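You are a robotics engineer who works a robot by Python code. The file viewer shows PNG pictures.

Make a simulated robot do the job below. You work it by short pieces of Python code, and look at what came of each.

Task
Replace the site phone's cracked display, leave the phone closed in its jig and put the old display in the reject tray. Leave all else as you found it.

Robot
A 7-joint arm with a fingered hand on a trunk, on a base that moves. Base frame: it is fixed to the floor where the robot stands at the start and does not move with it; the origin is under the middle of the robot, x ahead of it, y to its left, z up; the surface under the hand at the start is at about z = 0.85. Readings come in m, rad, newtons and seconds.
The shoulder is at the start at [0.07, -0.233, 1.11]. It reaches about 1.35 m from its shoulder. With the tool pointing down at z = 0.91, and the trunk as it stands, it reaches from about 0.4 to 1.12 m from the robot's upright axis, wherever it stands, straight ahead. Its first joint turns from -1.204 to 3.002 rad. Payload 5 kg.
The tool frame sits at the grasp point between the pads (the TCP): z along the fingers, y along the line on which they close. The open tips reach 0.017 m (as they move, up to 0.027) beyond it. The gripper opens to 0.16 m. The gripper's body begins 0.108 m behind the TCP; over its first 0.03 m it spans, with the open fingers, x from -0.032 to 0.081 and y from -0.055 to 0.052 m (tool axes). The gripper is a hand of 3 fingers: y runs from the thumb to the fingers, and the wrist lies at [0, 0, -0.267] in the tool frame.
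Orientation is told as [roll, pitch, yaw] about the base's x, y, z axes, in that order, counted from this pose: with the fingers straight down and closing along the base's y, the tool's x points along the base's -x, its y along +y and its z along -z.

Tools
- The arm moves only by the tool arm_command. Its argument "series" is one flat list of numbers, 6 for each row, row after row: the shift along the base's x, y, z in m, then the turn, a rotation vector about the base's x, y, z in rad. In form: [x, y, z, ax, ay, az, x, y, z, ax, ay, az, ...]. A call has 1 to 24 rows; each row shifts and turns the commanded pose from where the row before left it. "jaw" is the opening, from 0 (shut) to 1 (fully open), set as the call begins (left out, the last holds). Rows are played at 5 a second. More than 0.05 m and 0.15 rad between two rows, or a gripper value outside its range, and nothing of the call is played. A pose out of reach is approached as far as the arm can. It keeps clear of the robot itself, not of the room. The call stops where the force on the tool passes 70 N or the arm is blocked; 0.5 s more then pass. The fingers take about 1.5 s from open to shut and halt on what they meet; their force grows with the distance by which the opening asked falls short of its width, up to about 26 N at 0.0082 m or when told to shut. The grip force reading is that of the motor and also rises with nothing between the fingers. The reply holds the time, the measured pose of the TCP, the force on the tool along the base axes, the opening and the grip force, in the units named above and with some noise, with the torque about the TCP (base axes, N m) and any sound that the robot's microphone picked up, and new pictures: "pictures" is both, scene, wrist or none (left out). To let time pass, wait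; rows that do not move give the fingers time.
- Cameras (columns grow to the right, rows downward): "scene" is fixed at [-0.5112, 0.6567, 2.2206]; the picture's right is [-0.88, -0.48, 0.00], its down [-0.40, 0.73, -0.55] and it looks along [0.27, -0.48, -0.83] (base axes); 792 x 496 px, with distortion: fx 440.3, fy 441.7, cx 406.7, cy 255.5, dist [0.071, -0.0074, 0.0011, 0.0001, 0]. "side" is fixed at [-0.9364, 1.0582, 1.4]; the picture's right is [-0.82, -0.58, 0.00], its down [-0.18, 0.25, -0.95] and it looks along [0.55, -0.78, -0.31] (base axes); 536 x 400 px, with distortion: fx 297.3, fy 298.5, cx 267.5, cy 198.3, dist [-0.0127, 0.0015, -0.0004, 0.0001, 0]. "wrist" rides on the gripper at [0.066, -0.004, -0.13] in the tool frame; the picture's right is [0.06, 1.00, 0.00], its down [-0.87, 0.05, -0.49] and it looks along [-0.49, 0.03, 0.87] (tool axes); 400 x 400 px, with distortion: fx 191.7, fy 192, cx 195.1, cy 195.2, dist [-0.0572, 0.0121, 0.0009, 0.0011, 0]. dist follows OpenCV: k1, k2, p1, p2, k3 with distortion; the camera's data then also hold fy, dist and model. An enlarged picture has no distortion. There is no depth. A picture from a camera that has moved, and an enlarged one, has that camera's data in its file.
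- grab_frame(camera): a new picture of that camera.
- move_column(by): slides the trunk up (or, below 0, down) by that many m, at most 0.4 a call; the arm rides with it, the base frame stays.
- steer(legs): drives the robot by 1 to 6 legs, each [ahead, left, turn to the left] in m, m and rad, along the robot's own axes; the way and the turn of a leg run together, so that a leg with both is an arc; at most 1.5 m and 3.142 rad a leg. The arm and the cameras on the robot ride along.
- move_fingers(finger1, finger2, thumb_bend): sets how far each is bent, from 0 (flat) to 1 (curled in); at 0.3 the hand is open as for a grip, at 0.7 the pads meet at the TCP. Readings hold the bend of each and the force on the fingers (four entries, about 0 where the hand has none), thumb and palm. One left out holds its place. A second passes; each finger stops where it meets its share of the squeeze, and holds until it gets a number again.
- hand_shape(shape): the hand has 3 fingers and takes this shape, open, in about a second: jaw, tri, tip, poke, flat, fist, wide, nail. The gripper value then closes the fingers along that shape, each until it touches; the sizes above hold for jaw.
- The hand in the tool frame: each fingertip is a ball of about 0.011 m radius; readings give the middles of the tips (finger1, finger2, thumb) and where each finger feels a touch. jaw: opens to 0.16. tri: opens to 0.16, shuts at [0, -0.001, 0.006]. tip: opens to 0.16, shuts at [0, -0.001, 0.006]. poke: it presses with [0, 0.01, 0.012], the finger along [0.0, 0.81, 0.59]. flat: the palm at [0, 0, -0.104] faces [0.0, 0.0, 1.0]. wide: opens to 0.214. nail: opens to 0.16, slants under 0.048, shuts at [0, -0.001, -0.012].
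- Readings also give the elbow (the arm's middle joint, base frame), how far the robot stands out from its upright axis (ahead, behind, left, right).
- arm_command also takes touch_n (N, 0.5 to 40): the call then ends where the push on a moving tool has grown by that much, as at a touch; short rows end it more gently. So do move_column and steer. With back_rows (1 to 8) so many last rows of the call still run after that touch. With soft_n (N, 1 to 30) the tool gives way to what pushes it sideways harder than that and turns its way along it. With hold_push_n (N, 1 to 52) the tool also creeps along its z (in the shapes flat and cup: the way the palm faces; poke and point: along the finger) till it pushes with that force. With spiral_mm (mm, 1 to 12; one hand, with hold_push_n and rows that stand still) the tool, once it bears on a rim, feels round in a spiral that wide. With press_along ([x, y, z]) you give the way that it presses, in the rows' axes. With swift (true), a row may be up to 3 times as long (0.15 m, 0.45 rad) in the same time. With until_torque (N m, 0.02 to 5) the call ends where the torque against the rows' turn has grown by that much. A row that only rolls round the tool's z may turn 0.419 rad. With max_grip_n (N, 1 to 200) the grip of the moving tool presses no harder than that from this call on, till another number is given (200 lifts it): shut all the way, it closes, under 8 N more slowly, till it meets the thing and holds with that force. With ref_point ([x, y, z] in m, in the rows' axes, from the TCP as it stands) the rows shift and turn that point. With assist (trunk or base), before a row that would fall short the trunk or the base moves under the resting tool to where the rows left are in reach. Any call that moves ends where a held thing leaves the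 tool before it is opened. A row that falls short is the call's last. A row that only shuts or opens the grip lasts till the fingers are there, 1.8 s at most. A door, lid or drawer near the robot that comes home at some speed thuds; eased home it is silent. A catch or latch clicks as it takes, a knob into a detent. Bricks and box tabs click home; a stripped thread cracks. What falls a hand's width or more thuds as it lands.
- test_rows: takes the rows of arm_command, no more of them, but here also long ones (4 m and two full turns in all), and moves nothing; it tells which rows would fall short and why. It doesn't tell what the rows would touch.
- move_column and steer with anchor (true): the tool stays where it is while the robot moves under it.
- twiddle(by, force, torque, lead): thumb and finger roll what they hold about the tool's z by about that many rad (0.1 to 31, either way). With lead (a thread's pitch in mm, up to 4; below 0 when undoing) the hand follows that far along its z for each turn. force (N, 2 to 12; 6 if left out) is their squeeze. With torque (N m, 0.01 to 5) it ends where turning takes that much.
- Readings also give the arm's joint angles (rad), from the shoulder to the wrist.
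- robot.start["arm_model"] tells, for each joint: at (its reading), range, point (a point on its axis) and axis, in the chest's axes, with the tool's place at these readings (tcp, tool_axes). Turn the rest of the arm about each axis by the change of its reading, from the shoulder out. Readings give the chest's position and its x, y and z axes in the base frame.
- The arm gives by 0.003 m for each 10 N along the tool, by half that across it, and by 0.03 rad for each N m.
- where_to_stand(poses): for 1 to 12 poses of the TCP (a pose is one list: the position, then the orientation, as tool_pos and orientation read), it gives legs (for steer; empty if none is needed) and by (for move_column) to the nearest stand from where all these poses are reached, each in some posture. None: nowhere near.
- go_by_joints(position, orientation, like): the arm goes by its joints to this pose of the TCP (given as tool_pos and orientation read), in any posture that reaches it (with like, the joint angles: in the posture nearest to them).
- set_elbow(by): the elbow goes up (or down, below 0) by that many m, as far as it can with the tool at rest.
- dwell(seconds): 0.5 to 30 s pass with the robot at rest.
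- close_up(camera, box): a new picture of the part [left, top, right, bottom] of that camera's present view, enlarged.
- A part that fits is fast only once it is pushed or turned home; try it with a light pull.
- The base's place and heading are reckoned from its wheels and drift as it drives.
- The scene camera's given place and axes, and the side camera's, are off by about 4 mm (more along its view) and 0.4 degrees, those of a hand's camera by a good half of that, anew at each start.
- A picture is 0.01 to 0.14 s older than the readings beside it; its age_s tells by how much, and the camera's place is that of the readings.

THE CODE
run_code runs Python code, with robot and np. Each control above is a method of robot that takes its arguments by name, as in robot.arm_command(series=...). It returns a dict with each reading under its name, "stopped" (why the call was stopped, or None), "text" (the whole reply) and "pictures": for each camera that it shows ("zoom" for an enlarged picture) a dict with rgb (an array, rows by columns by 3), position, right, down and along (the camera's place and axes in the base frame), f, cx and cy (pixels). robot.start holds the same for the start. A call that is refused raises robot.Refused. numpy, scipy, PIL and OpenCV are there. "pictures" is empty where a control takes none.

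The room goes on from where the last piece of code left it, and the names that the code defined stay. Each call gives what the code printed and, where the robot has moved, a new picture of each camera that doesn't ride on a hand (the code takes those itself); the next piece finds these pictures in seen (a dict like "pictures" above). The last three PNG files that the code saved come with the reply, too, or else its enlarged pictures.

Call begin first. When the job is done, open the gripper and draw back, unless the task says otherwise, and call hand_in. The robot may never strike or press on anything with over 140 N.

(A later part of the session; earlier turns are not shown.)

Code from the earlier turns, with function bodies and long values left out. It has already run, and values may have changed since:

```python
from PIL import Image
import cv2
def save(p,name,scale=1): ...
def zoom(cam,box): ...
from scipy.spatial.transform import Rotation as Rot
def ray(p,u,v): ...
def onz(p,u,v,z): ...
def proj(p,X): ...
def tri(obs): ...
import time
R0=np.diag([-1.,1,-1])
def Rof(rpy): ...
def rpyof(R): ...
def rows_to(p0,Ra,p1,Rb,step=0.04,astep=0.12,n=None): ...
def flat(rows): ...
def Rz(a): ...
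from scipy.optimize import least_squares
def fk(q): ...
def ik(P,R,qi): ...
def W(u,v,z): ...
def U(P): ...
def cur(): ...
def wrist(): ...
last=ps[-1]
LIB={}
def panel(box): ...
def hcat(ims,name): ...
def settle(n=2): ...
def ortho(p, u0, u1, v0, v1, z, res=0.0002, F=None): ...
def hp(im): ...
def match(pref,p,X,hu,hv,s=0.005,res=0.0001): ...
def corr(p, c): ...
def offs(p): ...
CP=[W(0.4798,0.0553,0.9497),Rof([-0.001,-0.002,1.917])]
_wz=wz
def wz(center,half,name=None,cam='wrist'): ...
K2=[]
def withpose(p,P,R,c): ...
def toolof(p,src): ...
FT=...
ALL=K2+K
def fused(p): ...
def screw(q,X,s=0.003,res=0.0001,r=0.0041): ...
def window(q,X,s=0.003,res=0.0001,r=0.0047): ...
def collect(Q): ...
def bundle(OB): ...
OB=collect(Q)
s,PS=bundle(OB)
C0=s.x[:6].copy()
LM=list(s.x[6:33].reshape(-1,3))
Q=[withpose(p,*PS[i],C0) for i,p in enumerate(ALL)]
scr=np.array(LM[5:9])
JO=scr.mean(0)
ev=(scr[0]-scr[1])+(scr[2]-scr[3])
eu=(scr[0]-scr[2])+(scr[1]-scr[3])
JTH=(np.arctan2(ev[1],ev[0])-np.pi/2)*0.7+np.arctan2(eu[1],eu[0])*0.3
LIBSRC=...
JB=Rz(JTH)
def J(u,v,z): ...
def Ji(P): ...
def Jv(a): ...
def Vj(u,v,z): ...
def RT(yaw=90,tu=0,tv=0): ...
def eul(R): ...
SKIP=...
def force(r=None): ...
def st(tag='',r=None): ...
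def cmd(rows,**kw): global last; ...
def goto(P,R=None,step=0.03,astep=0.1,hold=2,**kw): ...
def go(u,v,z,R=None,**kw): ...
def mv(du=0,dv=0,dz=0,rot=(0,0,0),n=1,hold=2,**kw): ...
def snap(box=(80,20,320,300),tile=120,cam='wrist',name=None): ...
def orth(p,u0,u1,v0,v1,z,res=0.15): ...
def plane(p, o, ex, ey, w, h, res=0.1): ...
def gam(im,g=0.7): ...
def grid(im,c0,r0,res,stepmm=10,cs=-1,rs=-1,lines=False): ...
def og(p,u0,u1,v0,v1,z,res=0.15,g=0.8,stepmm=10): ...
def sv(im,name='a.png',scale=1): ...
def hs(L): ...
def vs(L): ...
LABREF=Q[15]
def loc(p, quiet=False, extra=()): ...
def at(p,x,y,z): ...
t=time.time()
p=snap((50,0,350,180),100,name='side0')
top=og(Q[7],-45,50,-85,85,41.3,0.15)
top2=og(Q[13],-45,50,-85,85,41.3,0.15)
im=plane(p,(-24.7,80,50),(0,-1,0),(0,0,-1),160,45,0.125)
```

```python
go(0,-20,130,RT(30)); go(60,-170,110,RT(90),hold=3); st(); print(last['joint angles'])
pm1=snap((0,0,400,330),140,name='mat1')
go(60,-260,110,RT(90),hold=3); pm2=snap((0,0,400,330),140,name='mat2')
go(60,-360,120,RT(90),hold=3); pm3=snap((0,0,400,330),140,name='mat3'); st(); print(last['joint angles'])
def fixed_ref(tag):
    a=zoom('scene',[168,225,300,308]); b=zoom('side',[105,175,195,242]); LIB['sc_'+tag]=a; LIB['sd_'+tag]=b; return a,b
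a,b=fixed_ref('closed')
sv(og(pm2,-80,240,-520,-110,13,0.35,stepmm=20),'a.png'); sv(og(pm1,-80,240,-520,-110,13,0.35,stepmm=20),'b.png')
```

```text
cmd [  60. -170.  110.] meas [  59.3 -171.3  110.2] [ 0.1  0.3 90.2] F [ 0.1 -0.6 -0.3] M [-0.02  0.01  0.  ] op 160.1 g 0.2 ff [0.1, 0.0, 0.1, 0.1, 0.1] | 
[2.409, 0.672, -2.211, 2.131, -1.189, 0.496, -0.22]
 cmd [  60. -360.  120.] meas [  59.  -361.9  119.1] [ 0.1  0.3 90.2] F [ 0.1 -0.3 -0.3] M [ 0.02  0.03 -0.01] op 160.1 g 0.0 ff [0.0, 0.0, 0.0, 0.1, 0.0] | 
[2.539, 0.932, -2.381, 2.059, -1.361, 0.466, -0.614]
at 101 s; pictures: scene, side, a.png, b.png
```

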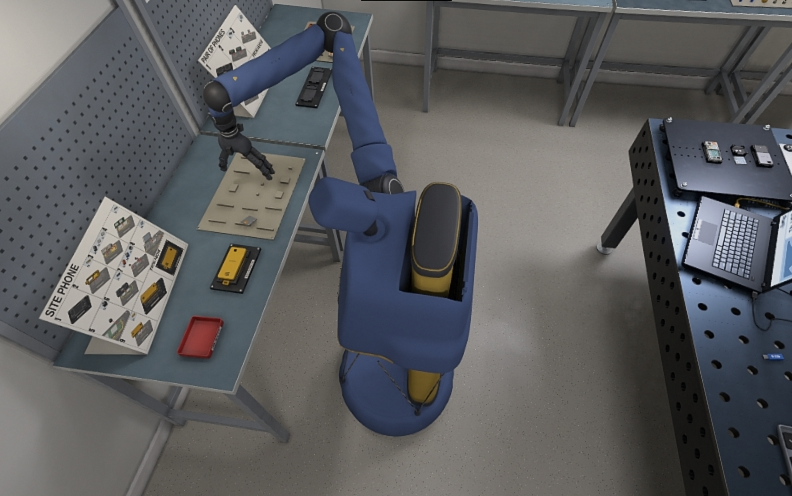

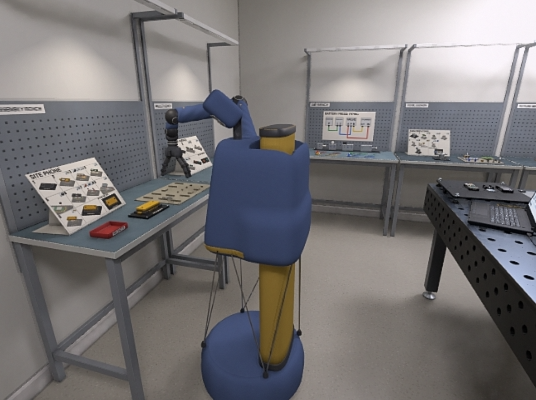

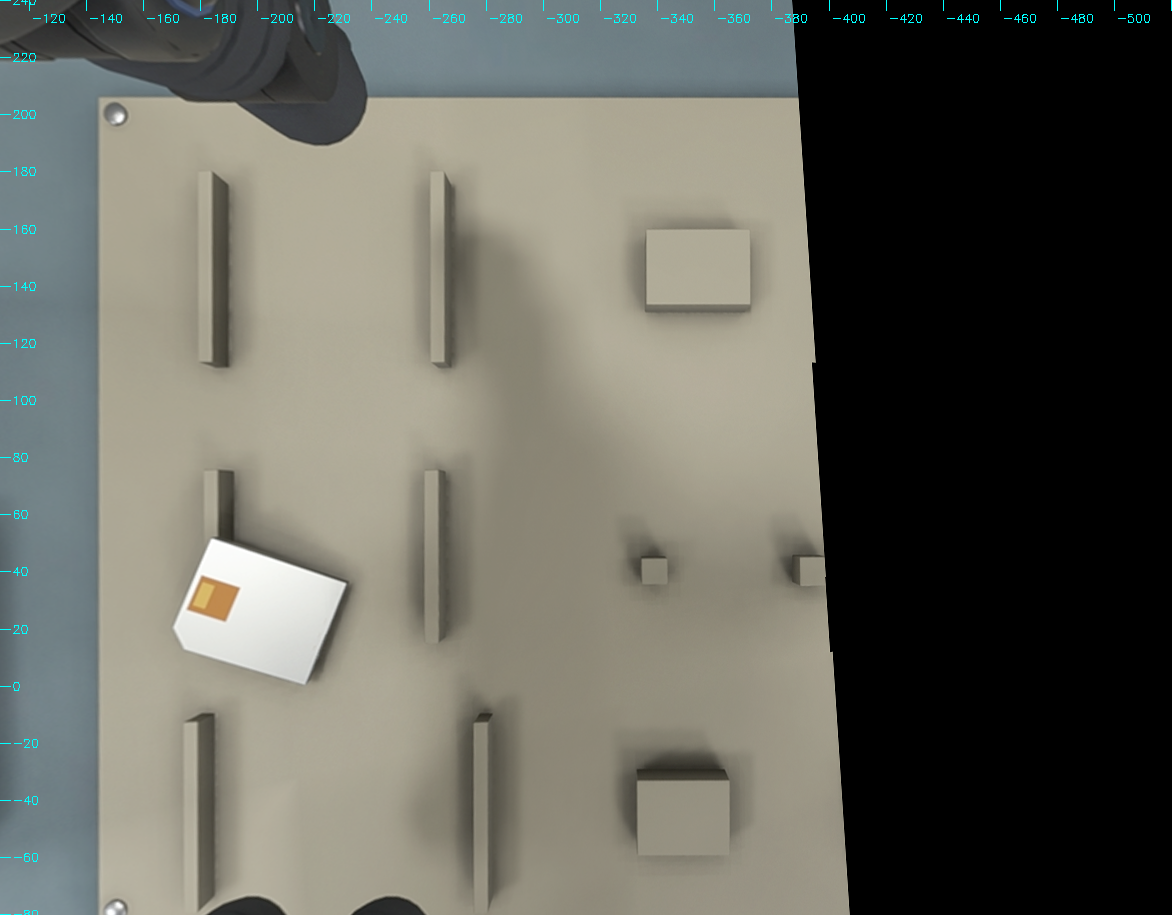

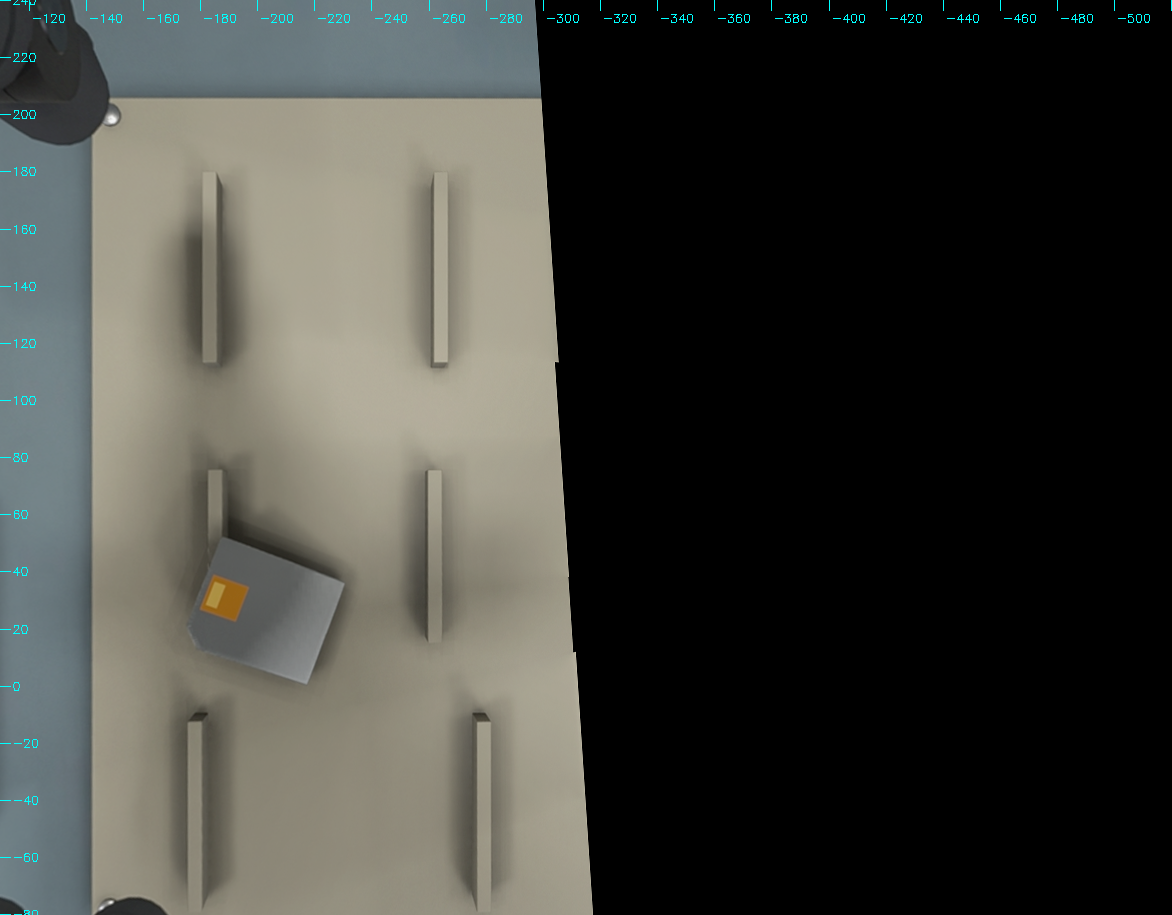

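```python
go(140,-420,110,RT(90),hold=3); st(); print(last['joint angles']); pm4=snap((0,0,400,330),140,name='mat4')
sv(hs([og(pm4,60,230,-590,-330,16,0.4,stepmm=20),og(pm3,-10,230,-500,-150,16,0.5,stepmm=20)]),'a.png')
z=zoom('side',[150,180,200,205]); z2=zoom('scene',[220,205,280,240]); sv(hs([gam(z['rgb']),gam(z2['rgb'])]),'b.png')
print(robot.test_rows(series=flat(rows_to(CP[0],CP[1],J(146,-480,30),RT(90))))['text'])
```

```text
cmd [ 140. -420.  110.] meas [ 139.1 -422.6  108.7] [ 0.1  0.3 90.2] F [ 0.5 -0.5 -0.3] M [ 0.01 -0.01  0.03] op 160.1 g 0.0 ff [0.0, 0.0, 0.0, 0.0, 0.0] | 
[2.477, 0.887, -2.447, 1.826, -1.34, 0.471, -0.815]
every row is in reach
fingertips at the last pose, as now bent (base frame): [[0.643, -0.237, 0.874], [0.633, -0.208, 0.874], [0.809, -0.162, 0.875]]
at 103 s; pictures: scene, side, a.png, b.png
```

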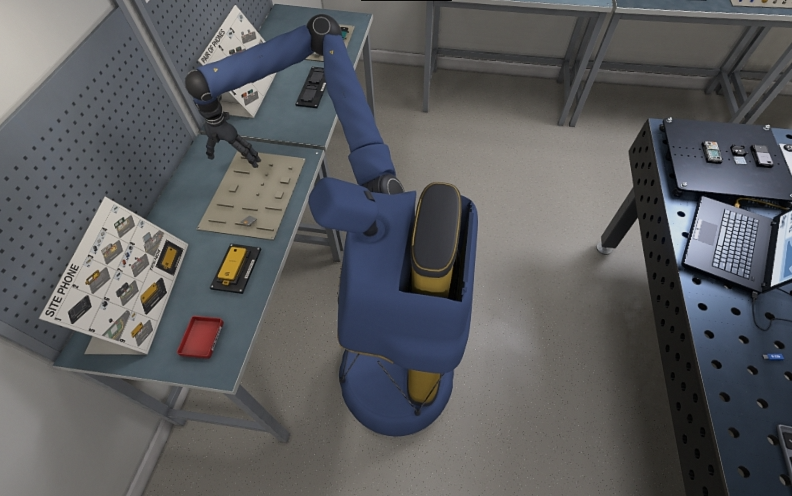

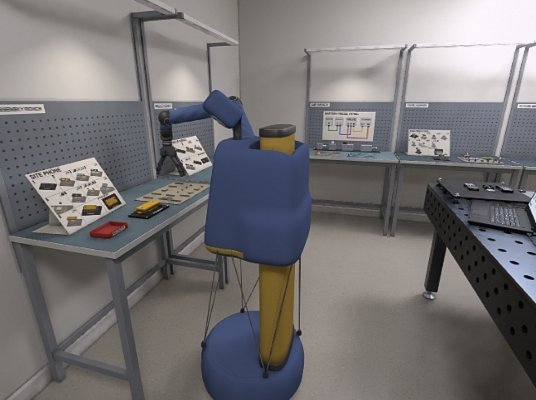

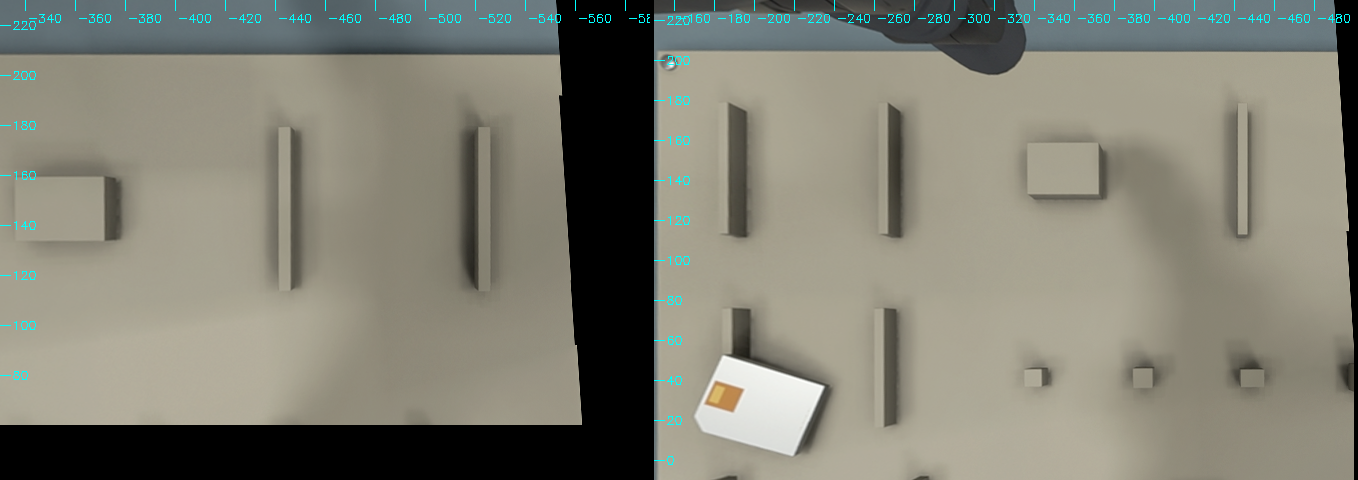

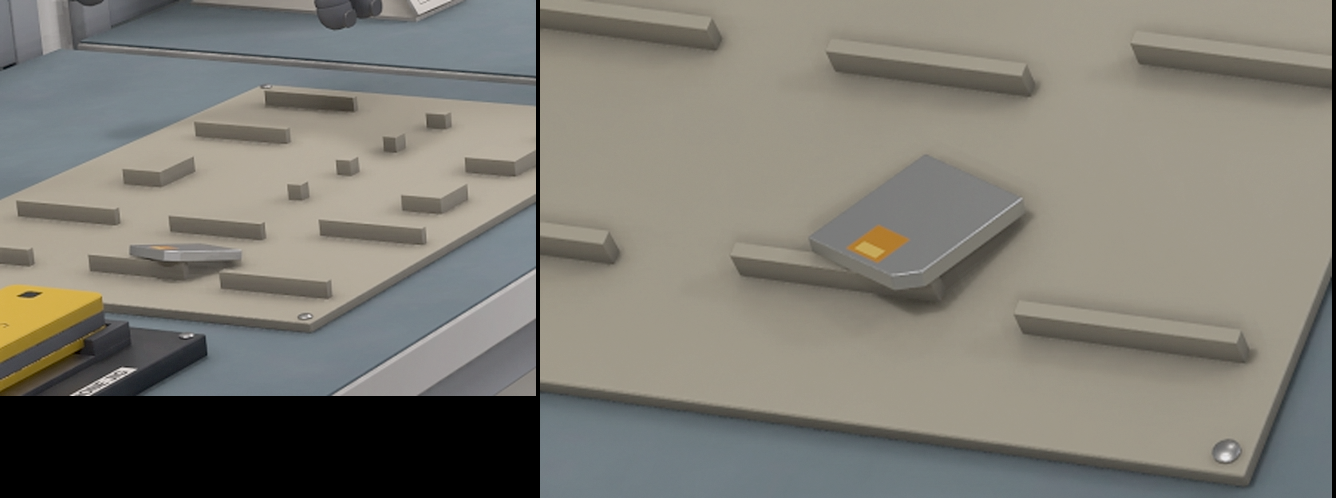

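```python
go(4,0,130,RT(90),hold=2)
def jaw(mm,n=1,**kw): return cmd([[0]*6]*n,jaw=float(np.clip(mm/160,0,1)),**kw)
def shape(s):
    global last
    last=robot.hand_shape(shape=s); return last
ims=[];ims2=[]
for shp in ['jaw','tip','nail']:
    shape(shp)
    for o in [80,66,56,48,40,30]:
        jaw(o); settle(2); print(shp,o,round(last['opening']*1000,1),(np.array(last['fingertips'])*1000).round(1).tolist(),last['bend'])
        if o==40 or (o==56 and shp=='nail'):
            ims.append(gam(wrist()['rgb'])); ims2.append(gam(_wz(J(4,0,145),30,cam='side')['rgb'],0.55)[:,68:468])
sv(vs([hs(ims),hs(ims2)]))
```

```text
jaw 80 79.5 [[14.7, 49.8, 6.7], [-14.3, 50.3, 7.2], [0.1, -52.2, 5.0]] [0.5, 0.5, 0.5]
jaw 66 65.5 [[15.2, 43.0, 5.7], [-14.9, 43.4, 6.0], [-0.1, -44.0, 5.0]] [0.54, 0.54, 0.54]
jaw 56 54.8 [[14.7, 38.0, 5.5], [-15.3, 37.6, 6.0], [0.2, -39.4, 4.9]] [0.56, 0.56, 0.56]
jaw 48 49.0 [[15.1, 33.9, 6.3], [-14.7, 34.8, 6.2], [-0.2, -35.8, 4.9]] [0.58, 0.58, 0.58]
jaw 40 40.1 [[14.6, 30.0, 6.3], [-15.5, 29.4, 6.2], [-0.5, -30.6, 4.2]] [0.6, 0.6, 0.6]
jaw 30 30.5 [[15.3, 24.8, 5.5], [-15.0, 24.7, 6.2], [-0.4, -26.8, 4.2]] [0.63, 0.63, 0.62]
tip 80 80.0 [[14.9, 49.9, 5.7], [-14.8, 50.2, 6.4], [-0.1, -51.8, 4.8]] [0.5, 0.5, 0.5]
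tip 66 64.4 [[14.1, 42.4, 6.9], [-14.5, 43.2, 6.6], [0.3, -44.7, 5.0]] [0.54, 0.54, 0.54]
tip 56 55.9 [[14.9, 38.3, 6.0], [-15.1, 37.8, 6.5], [-0.2, -40.3, 5.0]] [0.56, 0.56, 0.56]
tip 48 49.3 [[16.0, 34.8, 5.1], [-15.2, 35.8, 6.9], [0.6, -36.0, 5.2]] [0.58, 0.58, 0.58]
tip 40 39.0 [[14.5, 30.6, 5.6], [-15.7, 31.0, 5.6], [0.1, -32.4, 5.0]] [0.6, 0.6, 0.61]
tip 30 30.3 [[14.4, 26.4, 6.1], [-15.5, 26.6, 6.3], [0.7, -27.5, 5.4]] [0.63, 0.63, 0.63]
nail 80 79.2 [[15.1, 50.0, 6.7], [-14.3, 50.3, 5.7], [-0.3, -50.6, 5.6]] [0.5, 0.5, 0.5]
nail 66 65.9 [[15.4, 43.2, 2.0], [-15.4, 42.9, 2.1], [0.1, -44.9, 0.2]] [0.54, 0.54, 0.47]
nail 56 55.7 [[14.5, 38.9, -4.8], [-15.2, 39.2, -5.0], [-0.8, -39.8, -7.1]] [0.58, 0.58, 0.42]
nail 48 48.5 [[15.3, 34.5, -11.8], [-14.3, 35.4, -12.2], [0.0, -36.1, -13.4]] [0.62, 0.62, 0.46]
nail 40 38.1 [[15.4, 29.5, -11.5], [-14.8, 29.4, -12.7], [-0.3, -32.4, -12.4]] [0.65, 0.65, 0.5]
nail 30 29.0 [[14.0, 24.2, -12.0], [-14.2, 25.2, -12.4], [0.2, -27.6, -13.3]] [0.68, 0.68, 0.53]
at 139 s; pictures: scene, side, a.png
```

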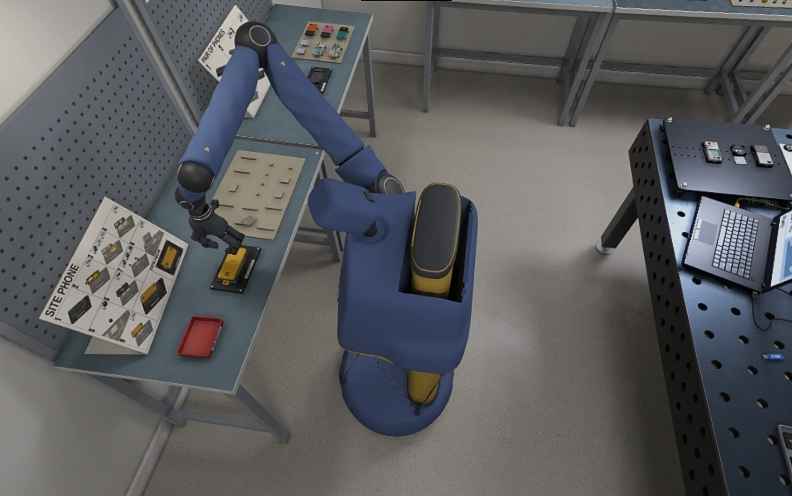

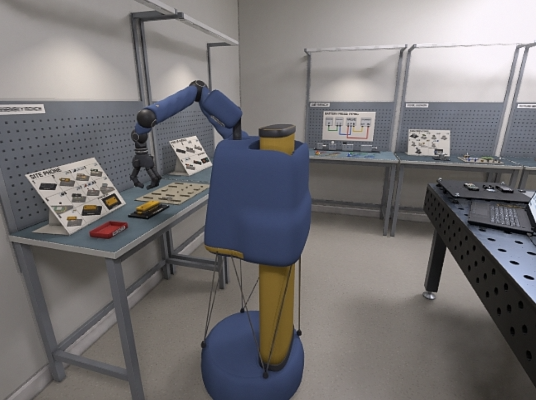

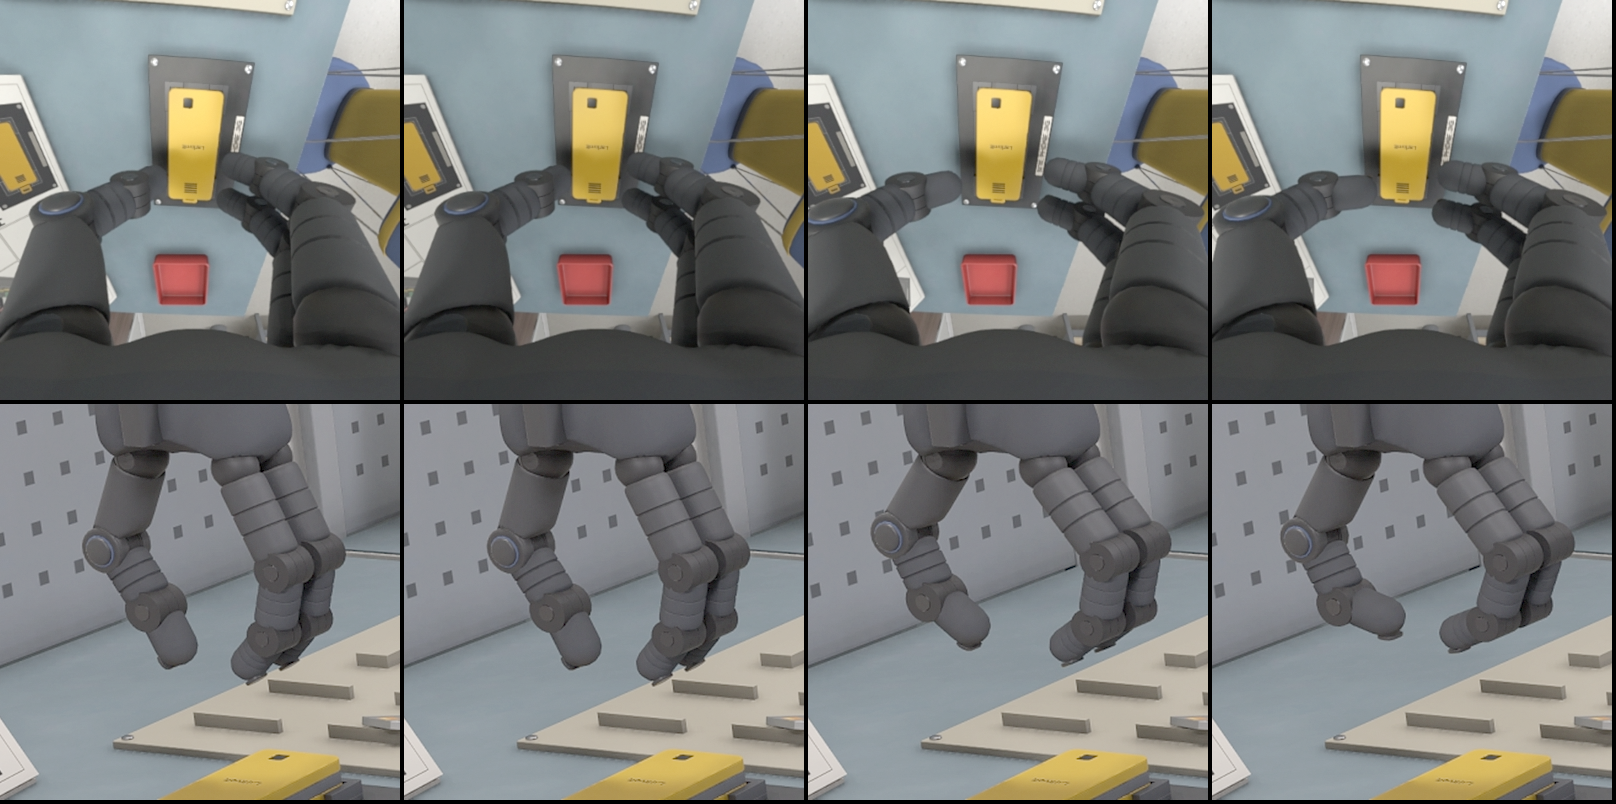

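```python
shape('jaw'); jaw(72)
go(4,0,70,RT(90)); go(4,0,44.2,RT(90),step=0.008,hold=3); st()
BOX=(70,0,330,290)
p=loc(snap(BOX,110,name='cov_pre')); sv(gam(p['rgb'],0.8))
def sides(c=(4,0,35),g=0.6,hs_=22,hc=34):
    a=_wz(J(*c),hs_,cam='side'); b=_wz(J(*c),hc*1.6,cam='scene'); return hs([cv2.resize(gam(a['rgb'],g),None,fx=1.25,fy=1.25,interpolation=cv2.INTER_CUBIC),gam(b['rgb'],g)])
sv(sides(),'b.png')
```

```text
cmd [ 4.   0.  44.2] meas [ 4.4 -0.4 43.6] [ 0.1  0.3 90.2] F [ 0.1 -0.1 -0.1] M [-0.03 -0.01  0.  ] op 72.0 g 0.0 ff [0.0, 0.1, 0.0, 0.1, 0.0] | 
loc [5, 6, 7, 8] rms mm 0.01 tool [ 3.42 -0.78 43.86] [ 0.09  0.17 90.14] cmd [ 4.   0.  44.2] [ 0.  0. 90.]
at 145 s; pictures: scene, side, a.png, b.png
```

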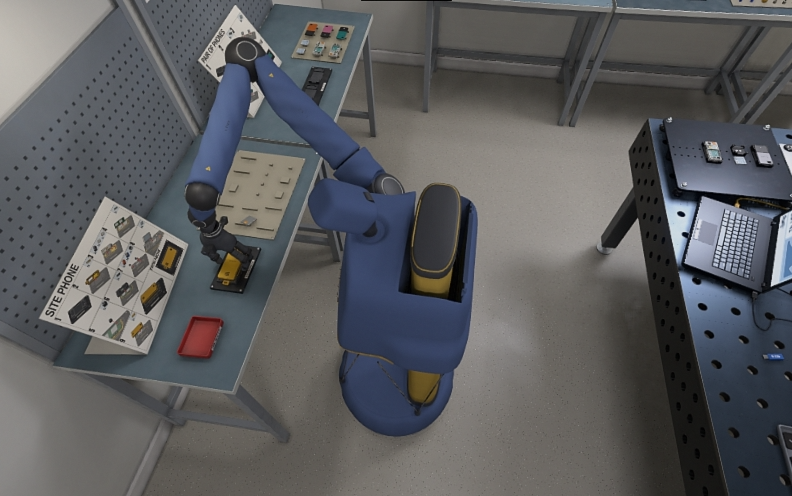

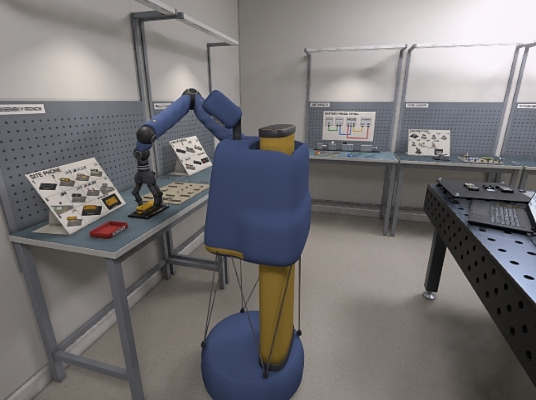

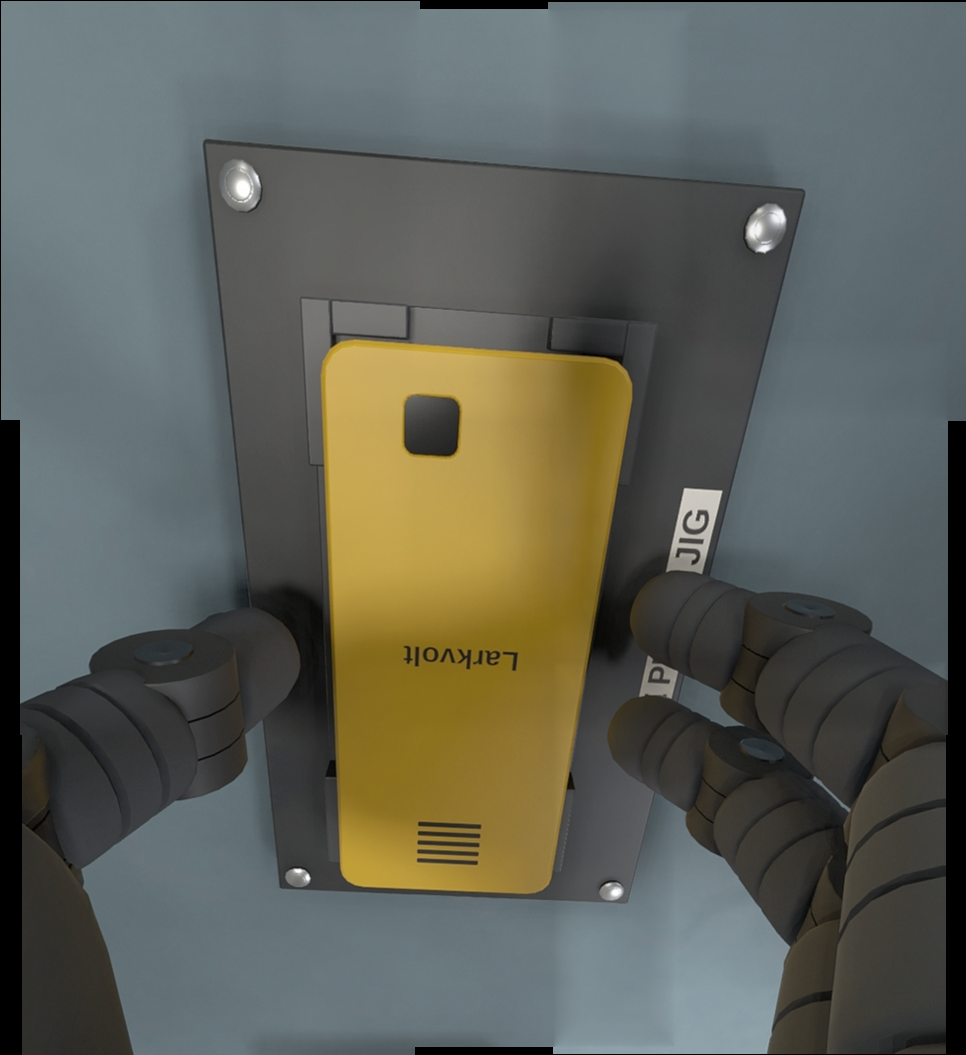

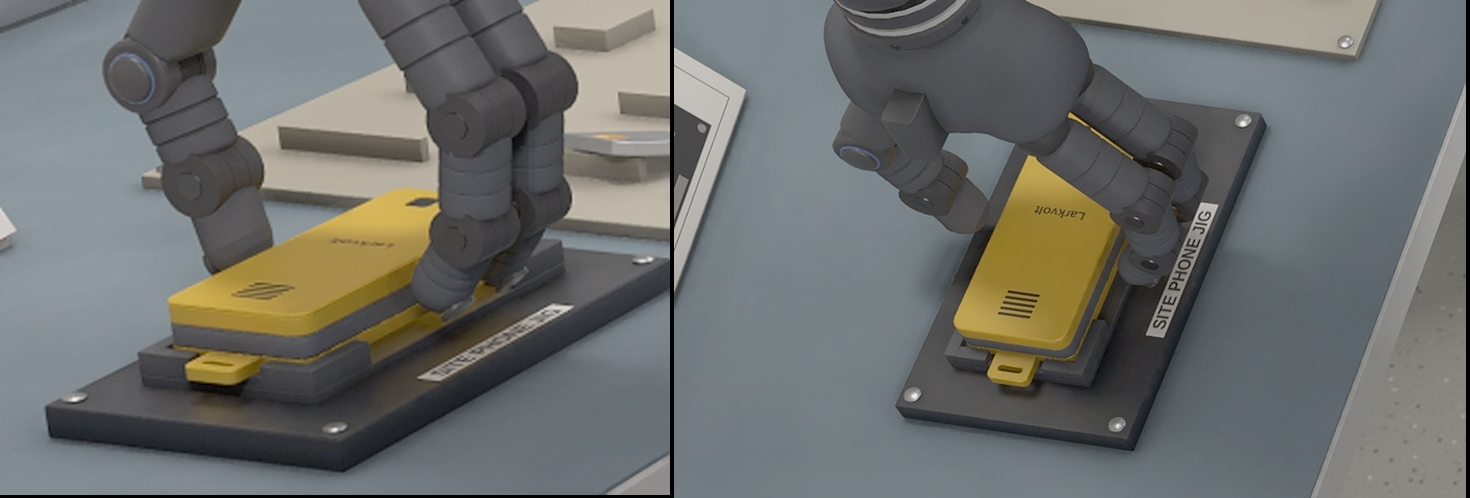

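```python
mv(0.5,0.5,0); jaw(60); jaw(0,n=8,max_grip_n=14); settle(3); st('grip'); print(last['fingertips'])
p=loc(snap(BOX,110,name='cov_grip'))
for i in range(5):
    mv(dz=0.8,hold=3); st(i)
sv(sides(),'b.png')
```

```text
grip cmd [ 4.5  0.5 44.2] meas [ 4.3 -0.3 43.8] [ 0.1  0.3 90.2] F [ 0.1 -0.   0.1] M [-0.05 -0.    0.02] op 52.3 g 13.6 ff [6.2, 6.2, 0.0, 0.0, 12.6] | touch: [[0.0156, 0.0278, 0.0054], [-0.0153, 0.0287, 0.0055], [0.0002, -0.0273, 0.0039]]
[[0.0142, 0.0364, 0.0057], [-0.0146, 0.0362, 0.0065], [0.0, -0.0369, 0.004]]
loc [5, 6, 7, 8] rms mm 0.03 tool [ 4.25 -0.73 43.34] [ 0.08  0.16 90.11] cmd [ 4.5  0.5 44.2] [ 0.  0. 90.]
0 cmd [ 4.5  0.5 45. ] meas [ 4.1 -0.4 44.2] [ 0.1  0.3 90.2] F [ 0.  -0.3  0. ] M [-0.03  0.   -0.01] op 52.3 g 13.9 ff [6.2, 6.3, 0.0, 0.0, 12.4] | touch: [[0.0153, 0.0275, 0.0063], [-0.0153, 0.0281, 0.0057], [-0.0002, -0.0275, 0.0033]]
1 cmd [ 4.5  0.5 45.8] meas [ 4.4 -0.7 45.4] [ 0.1  0.3 90.2] F [ 0.  -0.1 -0.2] M [ 0.01 -0.01  0.01] op 52.3 g 13.9 ff [6.1, 6.2, 0.1, 0.1, 12.6] | touch: [[0.0149, 0.0283, 0.0057], [-0.0151, 0.0282, 0.0056], [0.0, -0.0272, 0.004]]
2 cmd [ 4.5  0.5 46.6] meas [ 3.5 -0.8 46.8] [ 0.1  0.3 90.2] F [ 0.7 -0.3 -1.7] M [ 0.04 -0.01  0.02] op 52.3 g 14.4 ff [6.1, 6.2, 0.0, 0.0, 12.8] | touch: [[0.0147, 0.0276, 0.0055], [-0.0148, 0.0282, 0.0057], [-0.0001, -0.0283, 0.0037]]
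3 cmd [ 4.5  0.5 47.4] meas [ 3.5 -0.8 46.8] [ 0.1  0.3 90.2] F [ 0.5  0.1 -1.8] M [-0.   -0.03 -0.05] op 52.3 g 14.1 ff [6.2, 6.2, 0.1, 0.0, 12.8] | touch: [[0.0151, 0.0284, 0.0061], [-0.0145, 0.0279, 0.0057], [0.0006, -0.028, 0.0045]]
4 cmd [ 4.5  0.5 48.2] meas [ 2.9 -0.1 48.7] [ 0.1  0.3 90.2] F [ 0.2 -0.2 -1.4] M [-0.   -0.01 -0.01] op 52.3 g 14.2 ff [6.3, 6.2, 0.0, 0.0, 12.7] | touch: [[0.0154, 0.028, 0.0062], [-0.0145, 0.0282, 0.0061], [0.0, -0.0275, 0.0038]]
at 154 s; pictures: scene, side, b.png
```

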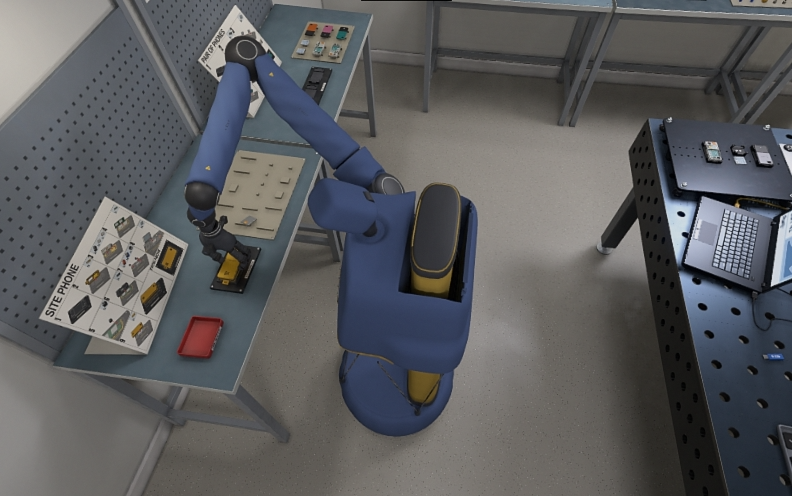

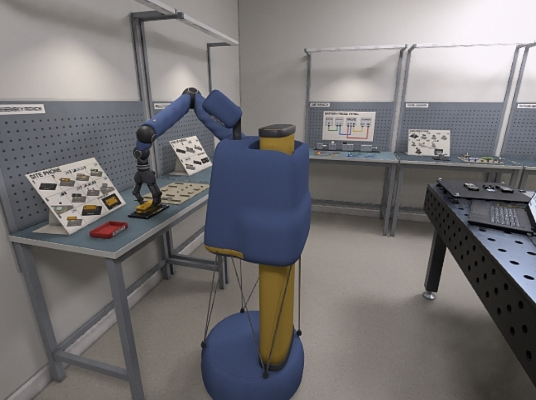

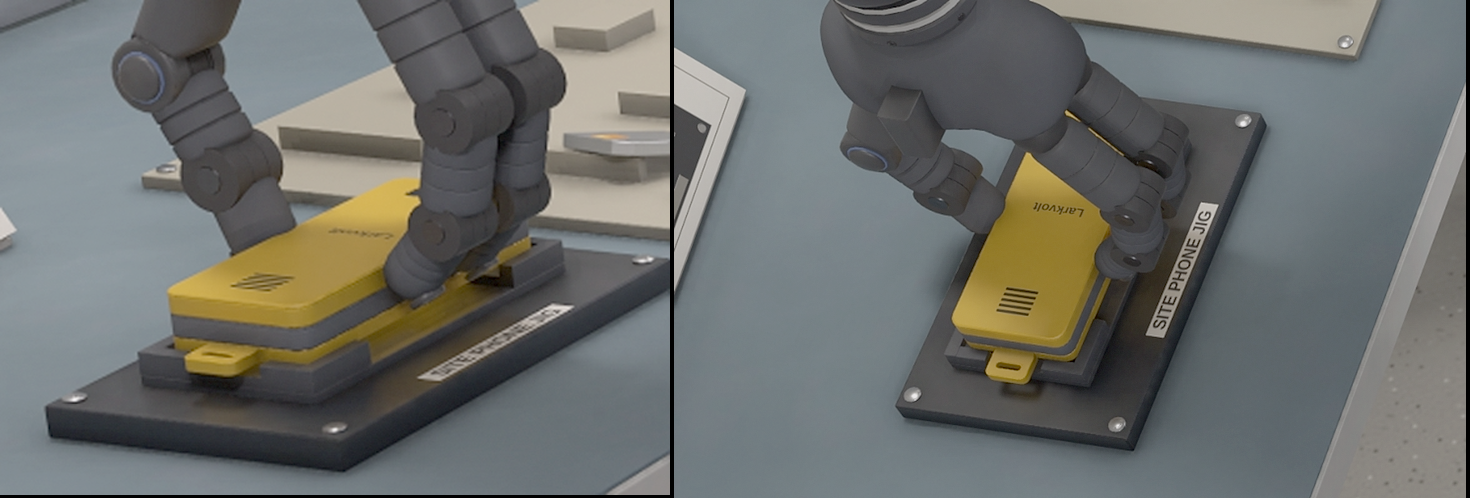

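```python
a,b=fixed_ref('lift1')
def crop(p,c,w,h,scale=2,g=0.7):
    x,y=proj(p,J(*c))[0]; x=int(x);y=int(y); im=np.pad(p['rgb'],((h,h),(w,w),(0,0)))[y+h-h//2:y+h+h//2,x+w-w//2:x+w+w//2]
    return cv2.resize(gam(im,g),None,fx=scale,fy=scale,interpolation=cv2.INTER_CUBIC)
sv(vs([hs([crop(LIB['sd_closed'],(0,30,30),170,110,4),crop(b,(0,30,30),170,110,4)]),hs([crop(LIB['sc_closed'],(0,40,30),170,130,4),crop(a,(0,40,30),170,130,4)])]),'b.png')
p=loc(snap(BOX,110,name='cov_lift1'))
r=robot.dwell(seconds=3); print(force(r))
```

```text
loc [4, 5, 6, 7, 8] rms mm 0.03 tool [ 3.53 -0.36 47.24] [ 0.07  0.21 90.1 ] cmd [ 4.5  0.5 48.2] [ 0.  0. 90.]
[ 0.3573 -0.008  -1.53  ]
at 157 s; pictures: scene, side, b.png
```

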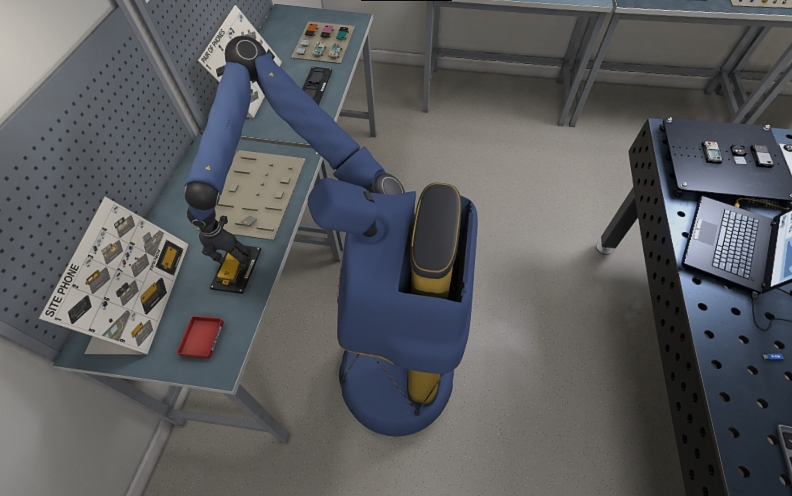

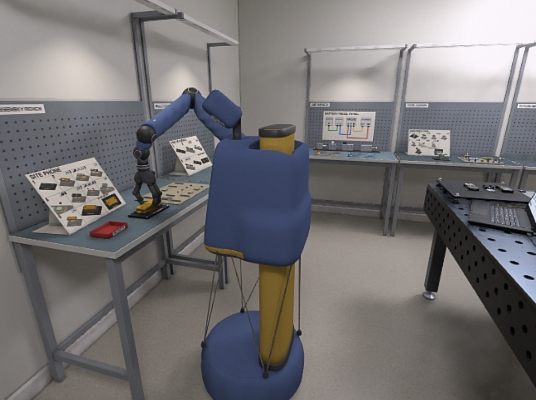

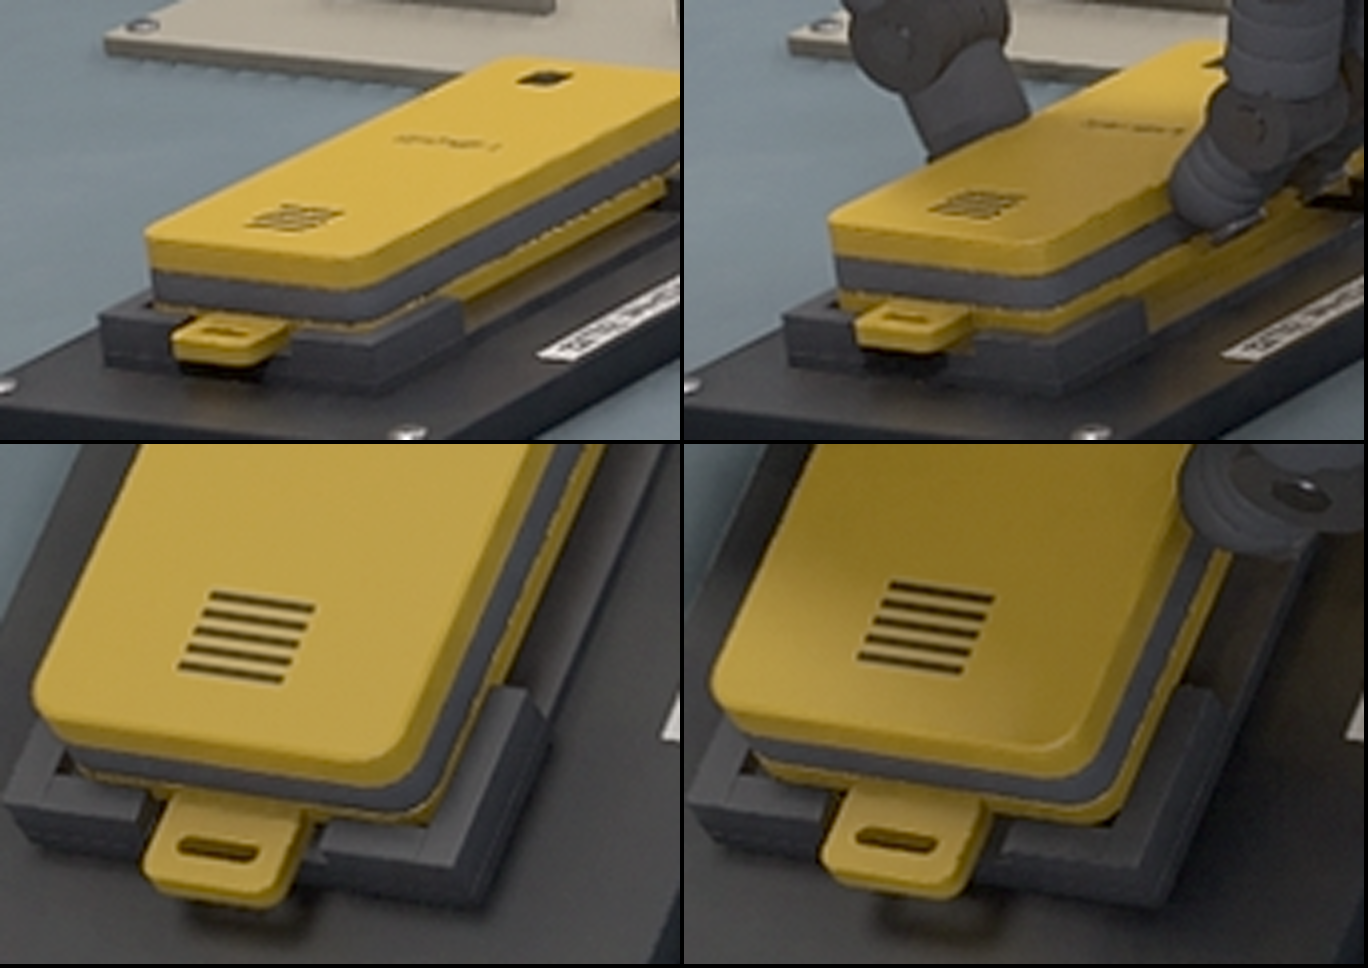

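```python
def shift2(pa,pb,c,w,h,s=12):
    x,y=proj(pa,J(*c))[0]; x=int(x);y=int(y); k=4
    def g(p,m): 
        im=p['rgb'][y-h//2-m:y+h//2+m,x-w//2-m:x+w//2+m].astype(np.float32); im=np.log(im[...,0]+10)
        return cv2.resize(im,None,fx=k,fy=k,interpolation=cv2.INTER_CUBIC)
    m=cv2.matchTemplate(g(pb,s),g(pa,0),cv2.TM_CCOEFF_NORMED); _,mx,_,(j,i)=cv2.minMaxLoc(m)
    d=np.linalg.norm(J(*c)-pa['position'])/pa['f']*1000
    return np.array([(j/k-s)*d,-(i/k-s)*d/0.95,mx]).round(2)
def lifts(tag=None):
    b=zoom('side',[105,175,195,242]); a=LIB['sd_closed']
    if tag: LIB['sd_'+tag]=b
    return 'grille',shift2(a,b,(-3,52,41),28,10),'tab',shift2(a,b,(-3,73,24),22,9)
x,y=proj(LIB['sd_closed'],[J(4,47,41),J(4,72,25)]); print(x,y)
def tune(p,px,z):
    return at(p,px[0],px[1],z)
cx,cy=proj(LIB['sd_closed'],J(0,30,30))[0]; ox,oy=int(cx)-85,int(cy)-55
GR=tune(LIB['sd_closed'],(ox+293/4,oy+216/4),41.3); TB=tune(LIB['sd_closed'],(ox+228/4,oy+342/4),24); print(GR,TB)
def lifts(tag=None):
    b=zoom('side',[105,175,195,242]); a=LIB['sd_closed']
    if tag: LIB['sd_'+tag]=b
    return 'grille %s tab %s'%(shift2(a,b,GR,28,10),shift2(a,b,TB,22,10))
print(lifts())
for i in range(7):
    mv(dz=-0.7,hold=1); r=robot.dwell(seconds=2); print(Ji(CP[0]).round(1),force(r).round(2),lifts())
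sv(crop(LIB['sd_closed'],(0,30,30),40,40,1),'b.png')
```

```text
[216.1799 186.5759] [199.2206 213.6726]
[-9.1287 55.9857 41.3   ] [-13.9008  86.327   24.    ]
grille [0.23 3.92 0.83] tab [-0.46  3.39  0.89]
[ 4.5  0.5 47.5] [ 0.05  0.1  -1.53] grille [-0.7   3.19  0.91] tab [-0.92  3.15  0.92]
[ 4.5  0.5 46.8] [-0.29 -0.17 -1.63] grille [0.   2.45 0.87] tab [-0.69  2.42  0.94]
[ 4.5  0.5 46.1] [ 0.02 -0.09 -1.45] grille [0.7  1.96 0.84] tab [-0.46  1.7   0.95]
[ 4.5  0.5 45.4] [-0.44  0.02 -1.39] grille [-0.23  1.47  0.83] tab [-0.92  1.21  0.96]
[ 4.5  0.5 44.7] [ 0.03 -0.14 -1.41] grille [0.   0.98 0.87] tab [-0.46  0.48  0.96]
[ 4.5  0.5 44. ] [ 0.11  0.25 -1.23] grille [ 0.23 -0.    0.9 ] tab [-0.46 -0.    0.97]
[ 4.5  0.5 43.3] [ 0.21 -1.01  0.29] grille [ 0.   -0.    0.87] tab [-0.23 -0.24  0.97]
at 175 s; pictures: scene, side, b.png
```

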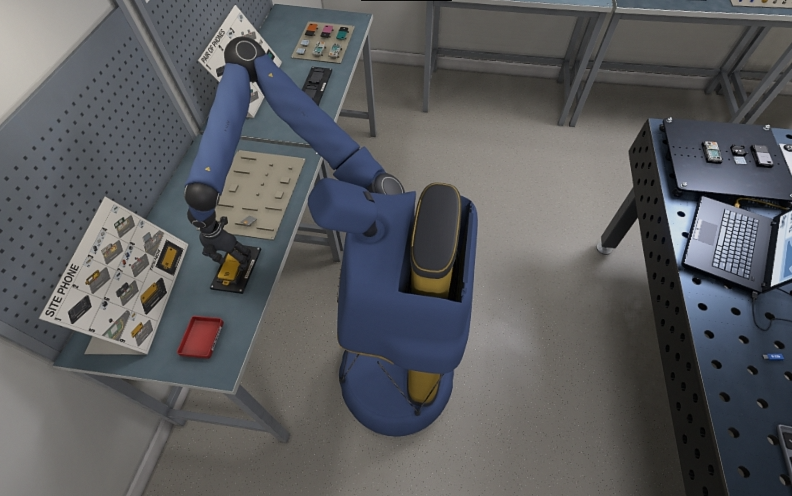

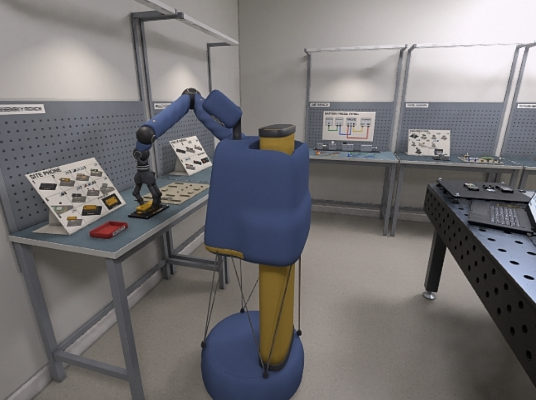

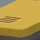

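```python
for i in range(6):
    mv(dz=0.6,hold=1); r=robot.dwell(seconds=2); print(Ji(CP[0]).round(1),force(r).round(2),lifts(),[l for l in (last['text']+'\n'+r['text']).split('\n') if 'sound' in l or 'click' in l])
print(last['text'])
go(4.5,0.5,43.6,step=0.001); st(); print(lifts())
sv(crop(LIB['sd_closed'],(0,30,30),40,40,1),'b.png')
```

```text
[ 4.5  0.5 43.9] [ 0.42 -0.14  0.37] grille [ 0.   -0.    0.87] tab [-0.23 -0.24  0.97] []
[ 4.5  0.5 44.5] [-0.09  0.   -1.53] grille [ 0.23 -0.    0.93] tab [ 0.23 -0.    0.97] []
[ 4.5  0.5 45.1] [-0.05  0.15 -1.44] grille [ 0.23 -0.    0.92] tab [ 0.23 -0.    0.97] []
[ 4.5  0.5 45.7] [ 0.25  0.18 -1.52] grille [0.93 0.25 0.81] tab [0.   0.24 0.97] []
[ 4.5  0.5 46.3] [ 0.64  0.02 -1.6 ] grille [0.93 1.96 0.82] tab [0.   1.94 0.94] []
[ 4.5  0.5 46.9] [ 0.65 -0.01 -1.54] grille [0.7  1.96 0.82] tab [0.   1.94 0.94] []
time_s: 187.8
tool_pos: [0.4301, 0.2149, 0.8947]
orientation: [0.002, 0.005, 1.909]
contact_force: [0.8, 0.0, -1.6]
moment: [0.0, -0.02, -0.02]
opening: 0.0521
grasp_force: 13.9
shape: jaw
bend: [0.57, 0.57, 0.57]
finger forces: [6.0, 6.1, 0.0, 0.0, 12.8, 0.0]
fingertips: [[0.0142, 0.0364, 0.0057], [-0.0146, 0.0362, 0.0065], [0.0, -0.0369, 0.004]]
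touch: [[0.0152, 0.028, 0.006], [-0.0154, 0.0284, 0.0058], [0.0001, -0.0279, 0.0038]]
joint angles: [2.246, 0.421, -2.046, 2.206, -1.077, 0.391, 0.171]
elbow: [0.4773, -0.1798, 1.4253]
joints allow a turn about the tool's z of: [2.793, -3.142]
trunk travel left (down, up): [-0.5, 0.44]
robot x, y, heading: [-0.1292, 0.0596, 0.345]
stands out: [0.667, 0.28, 0.28, 0.525]
chest position: [-0.1269, 0.0587, 1.109]
chest axes: [[0.9413, 0.3375, -0.0042], [-0.3375, 0.9413, 0.0028], [0.0049, -0.0012, 1.0]]
 cmd [ 4.5  0.5 43.6] meas [ 4.5 -1.3 44.1] [ 0.1  0.3 90.2] F [ 0.2  0.6 -0.4] M [-0.    0.02 -0.02] op 52.1 g 13.5 ff [6.3, 6.3, 0.0, 0.0, 12.8] | touch: [[0.0144, 0.0284, 0.0058], [-0.0154, 0.0275, 0.0066], [0.0002, -0.0278, 0.004]]
grille [ 0.47 -0.    0.93] tab [ 0.23 -0.    0.98]
at 191 s; pictures: scene, side, b.png
```

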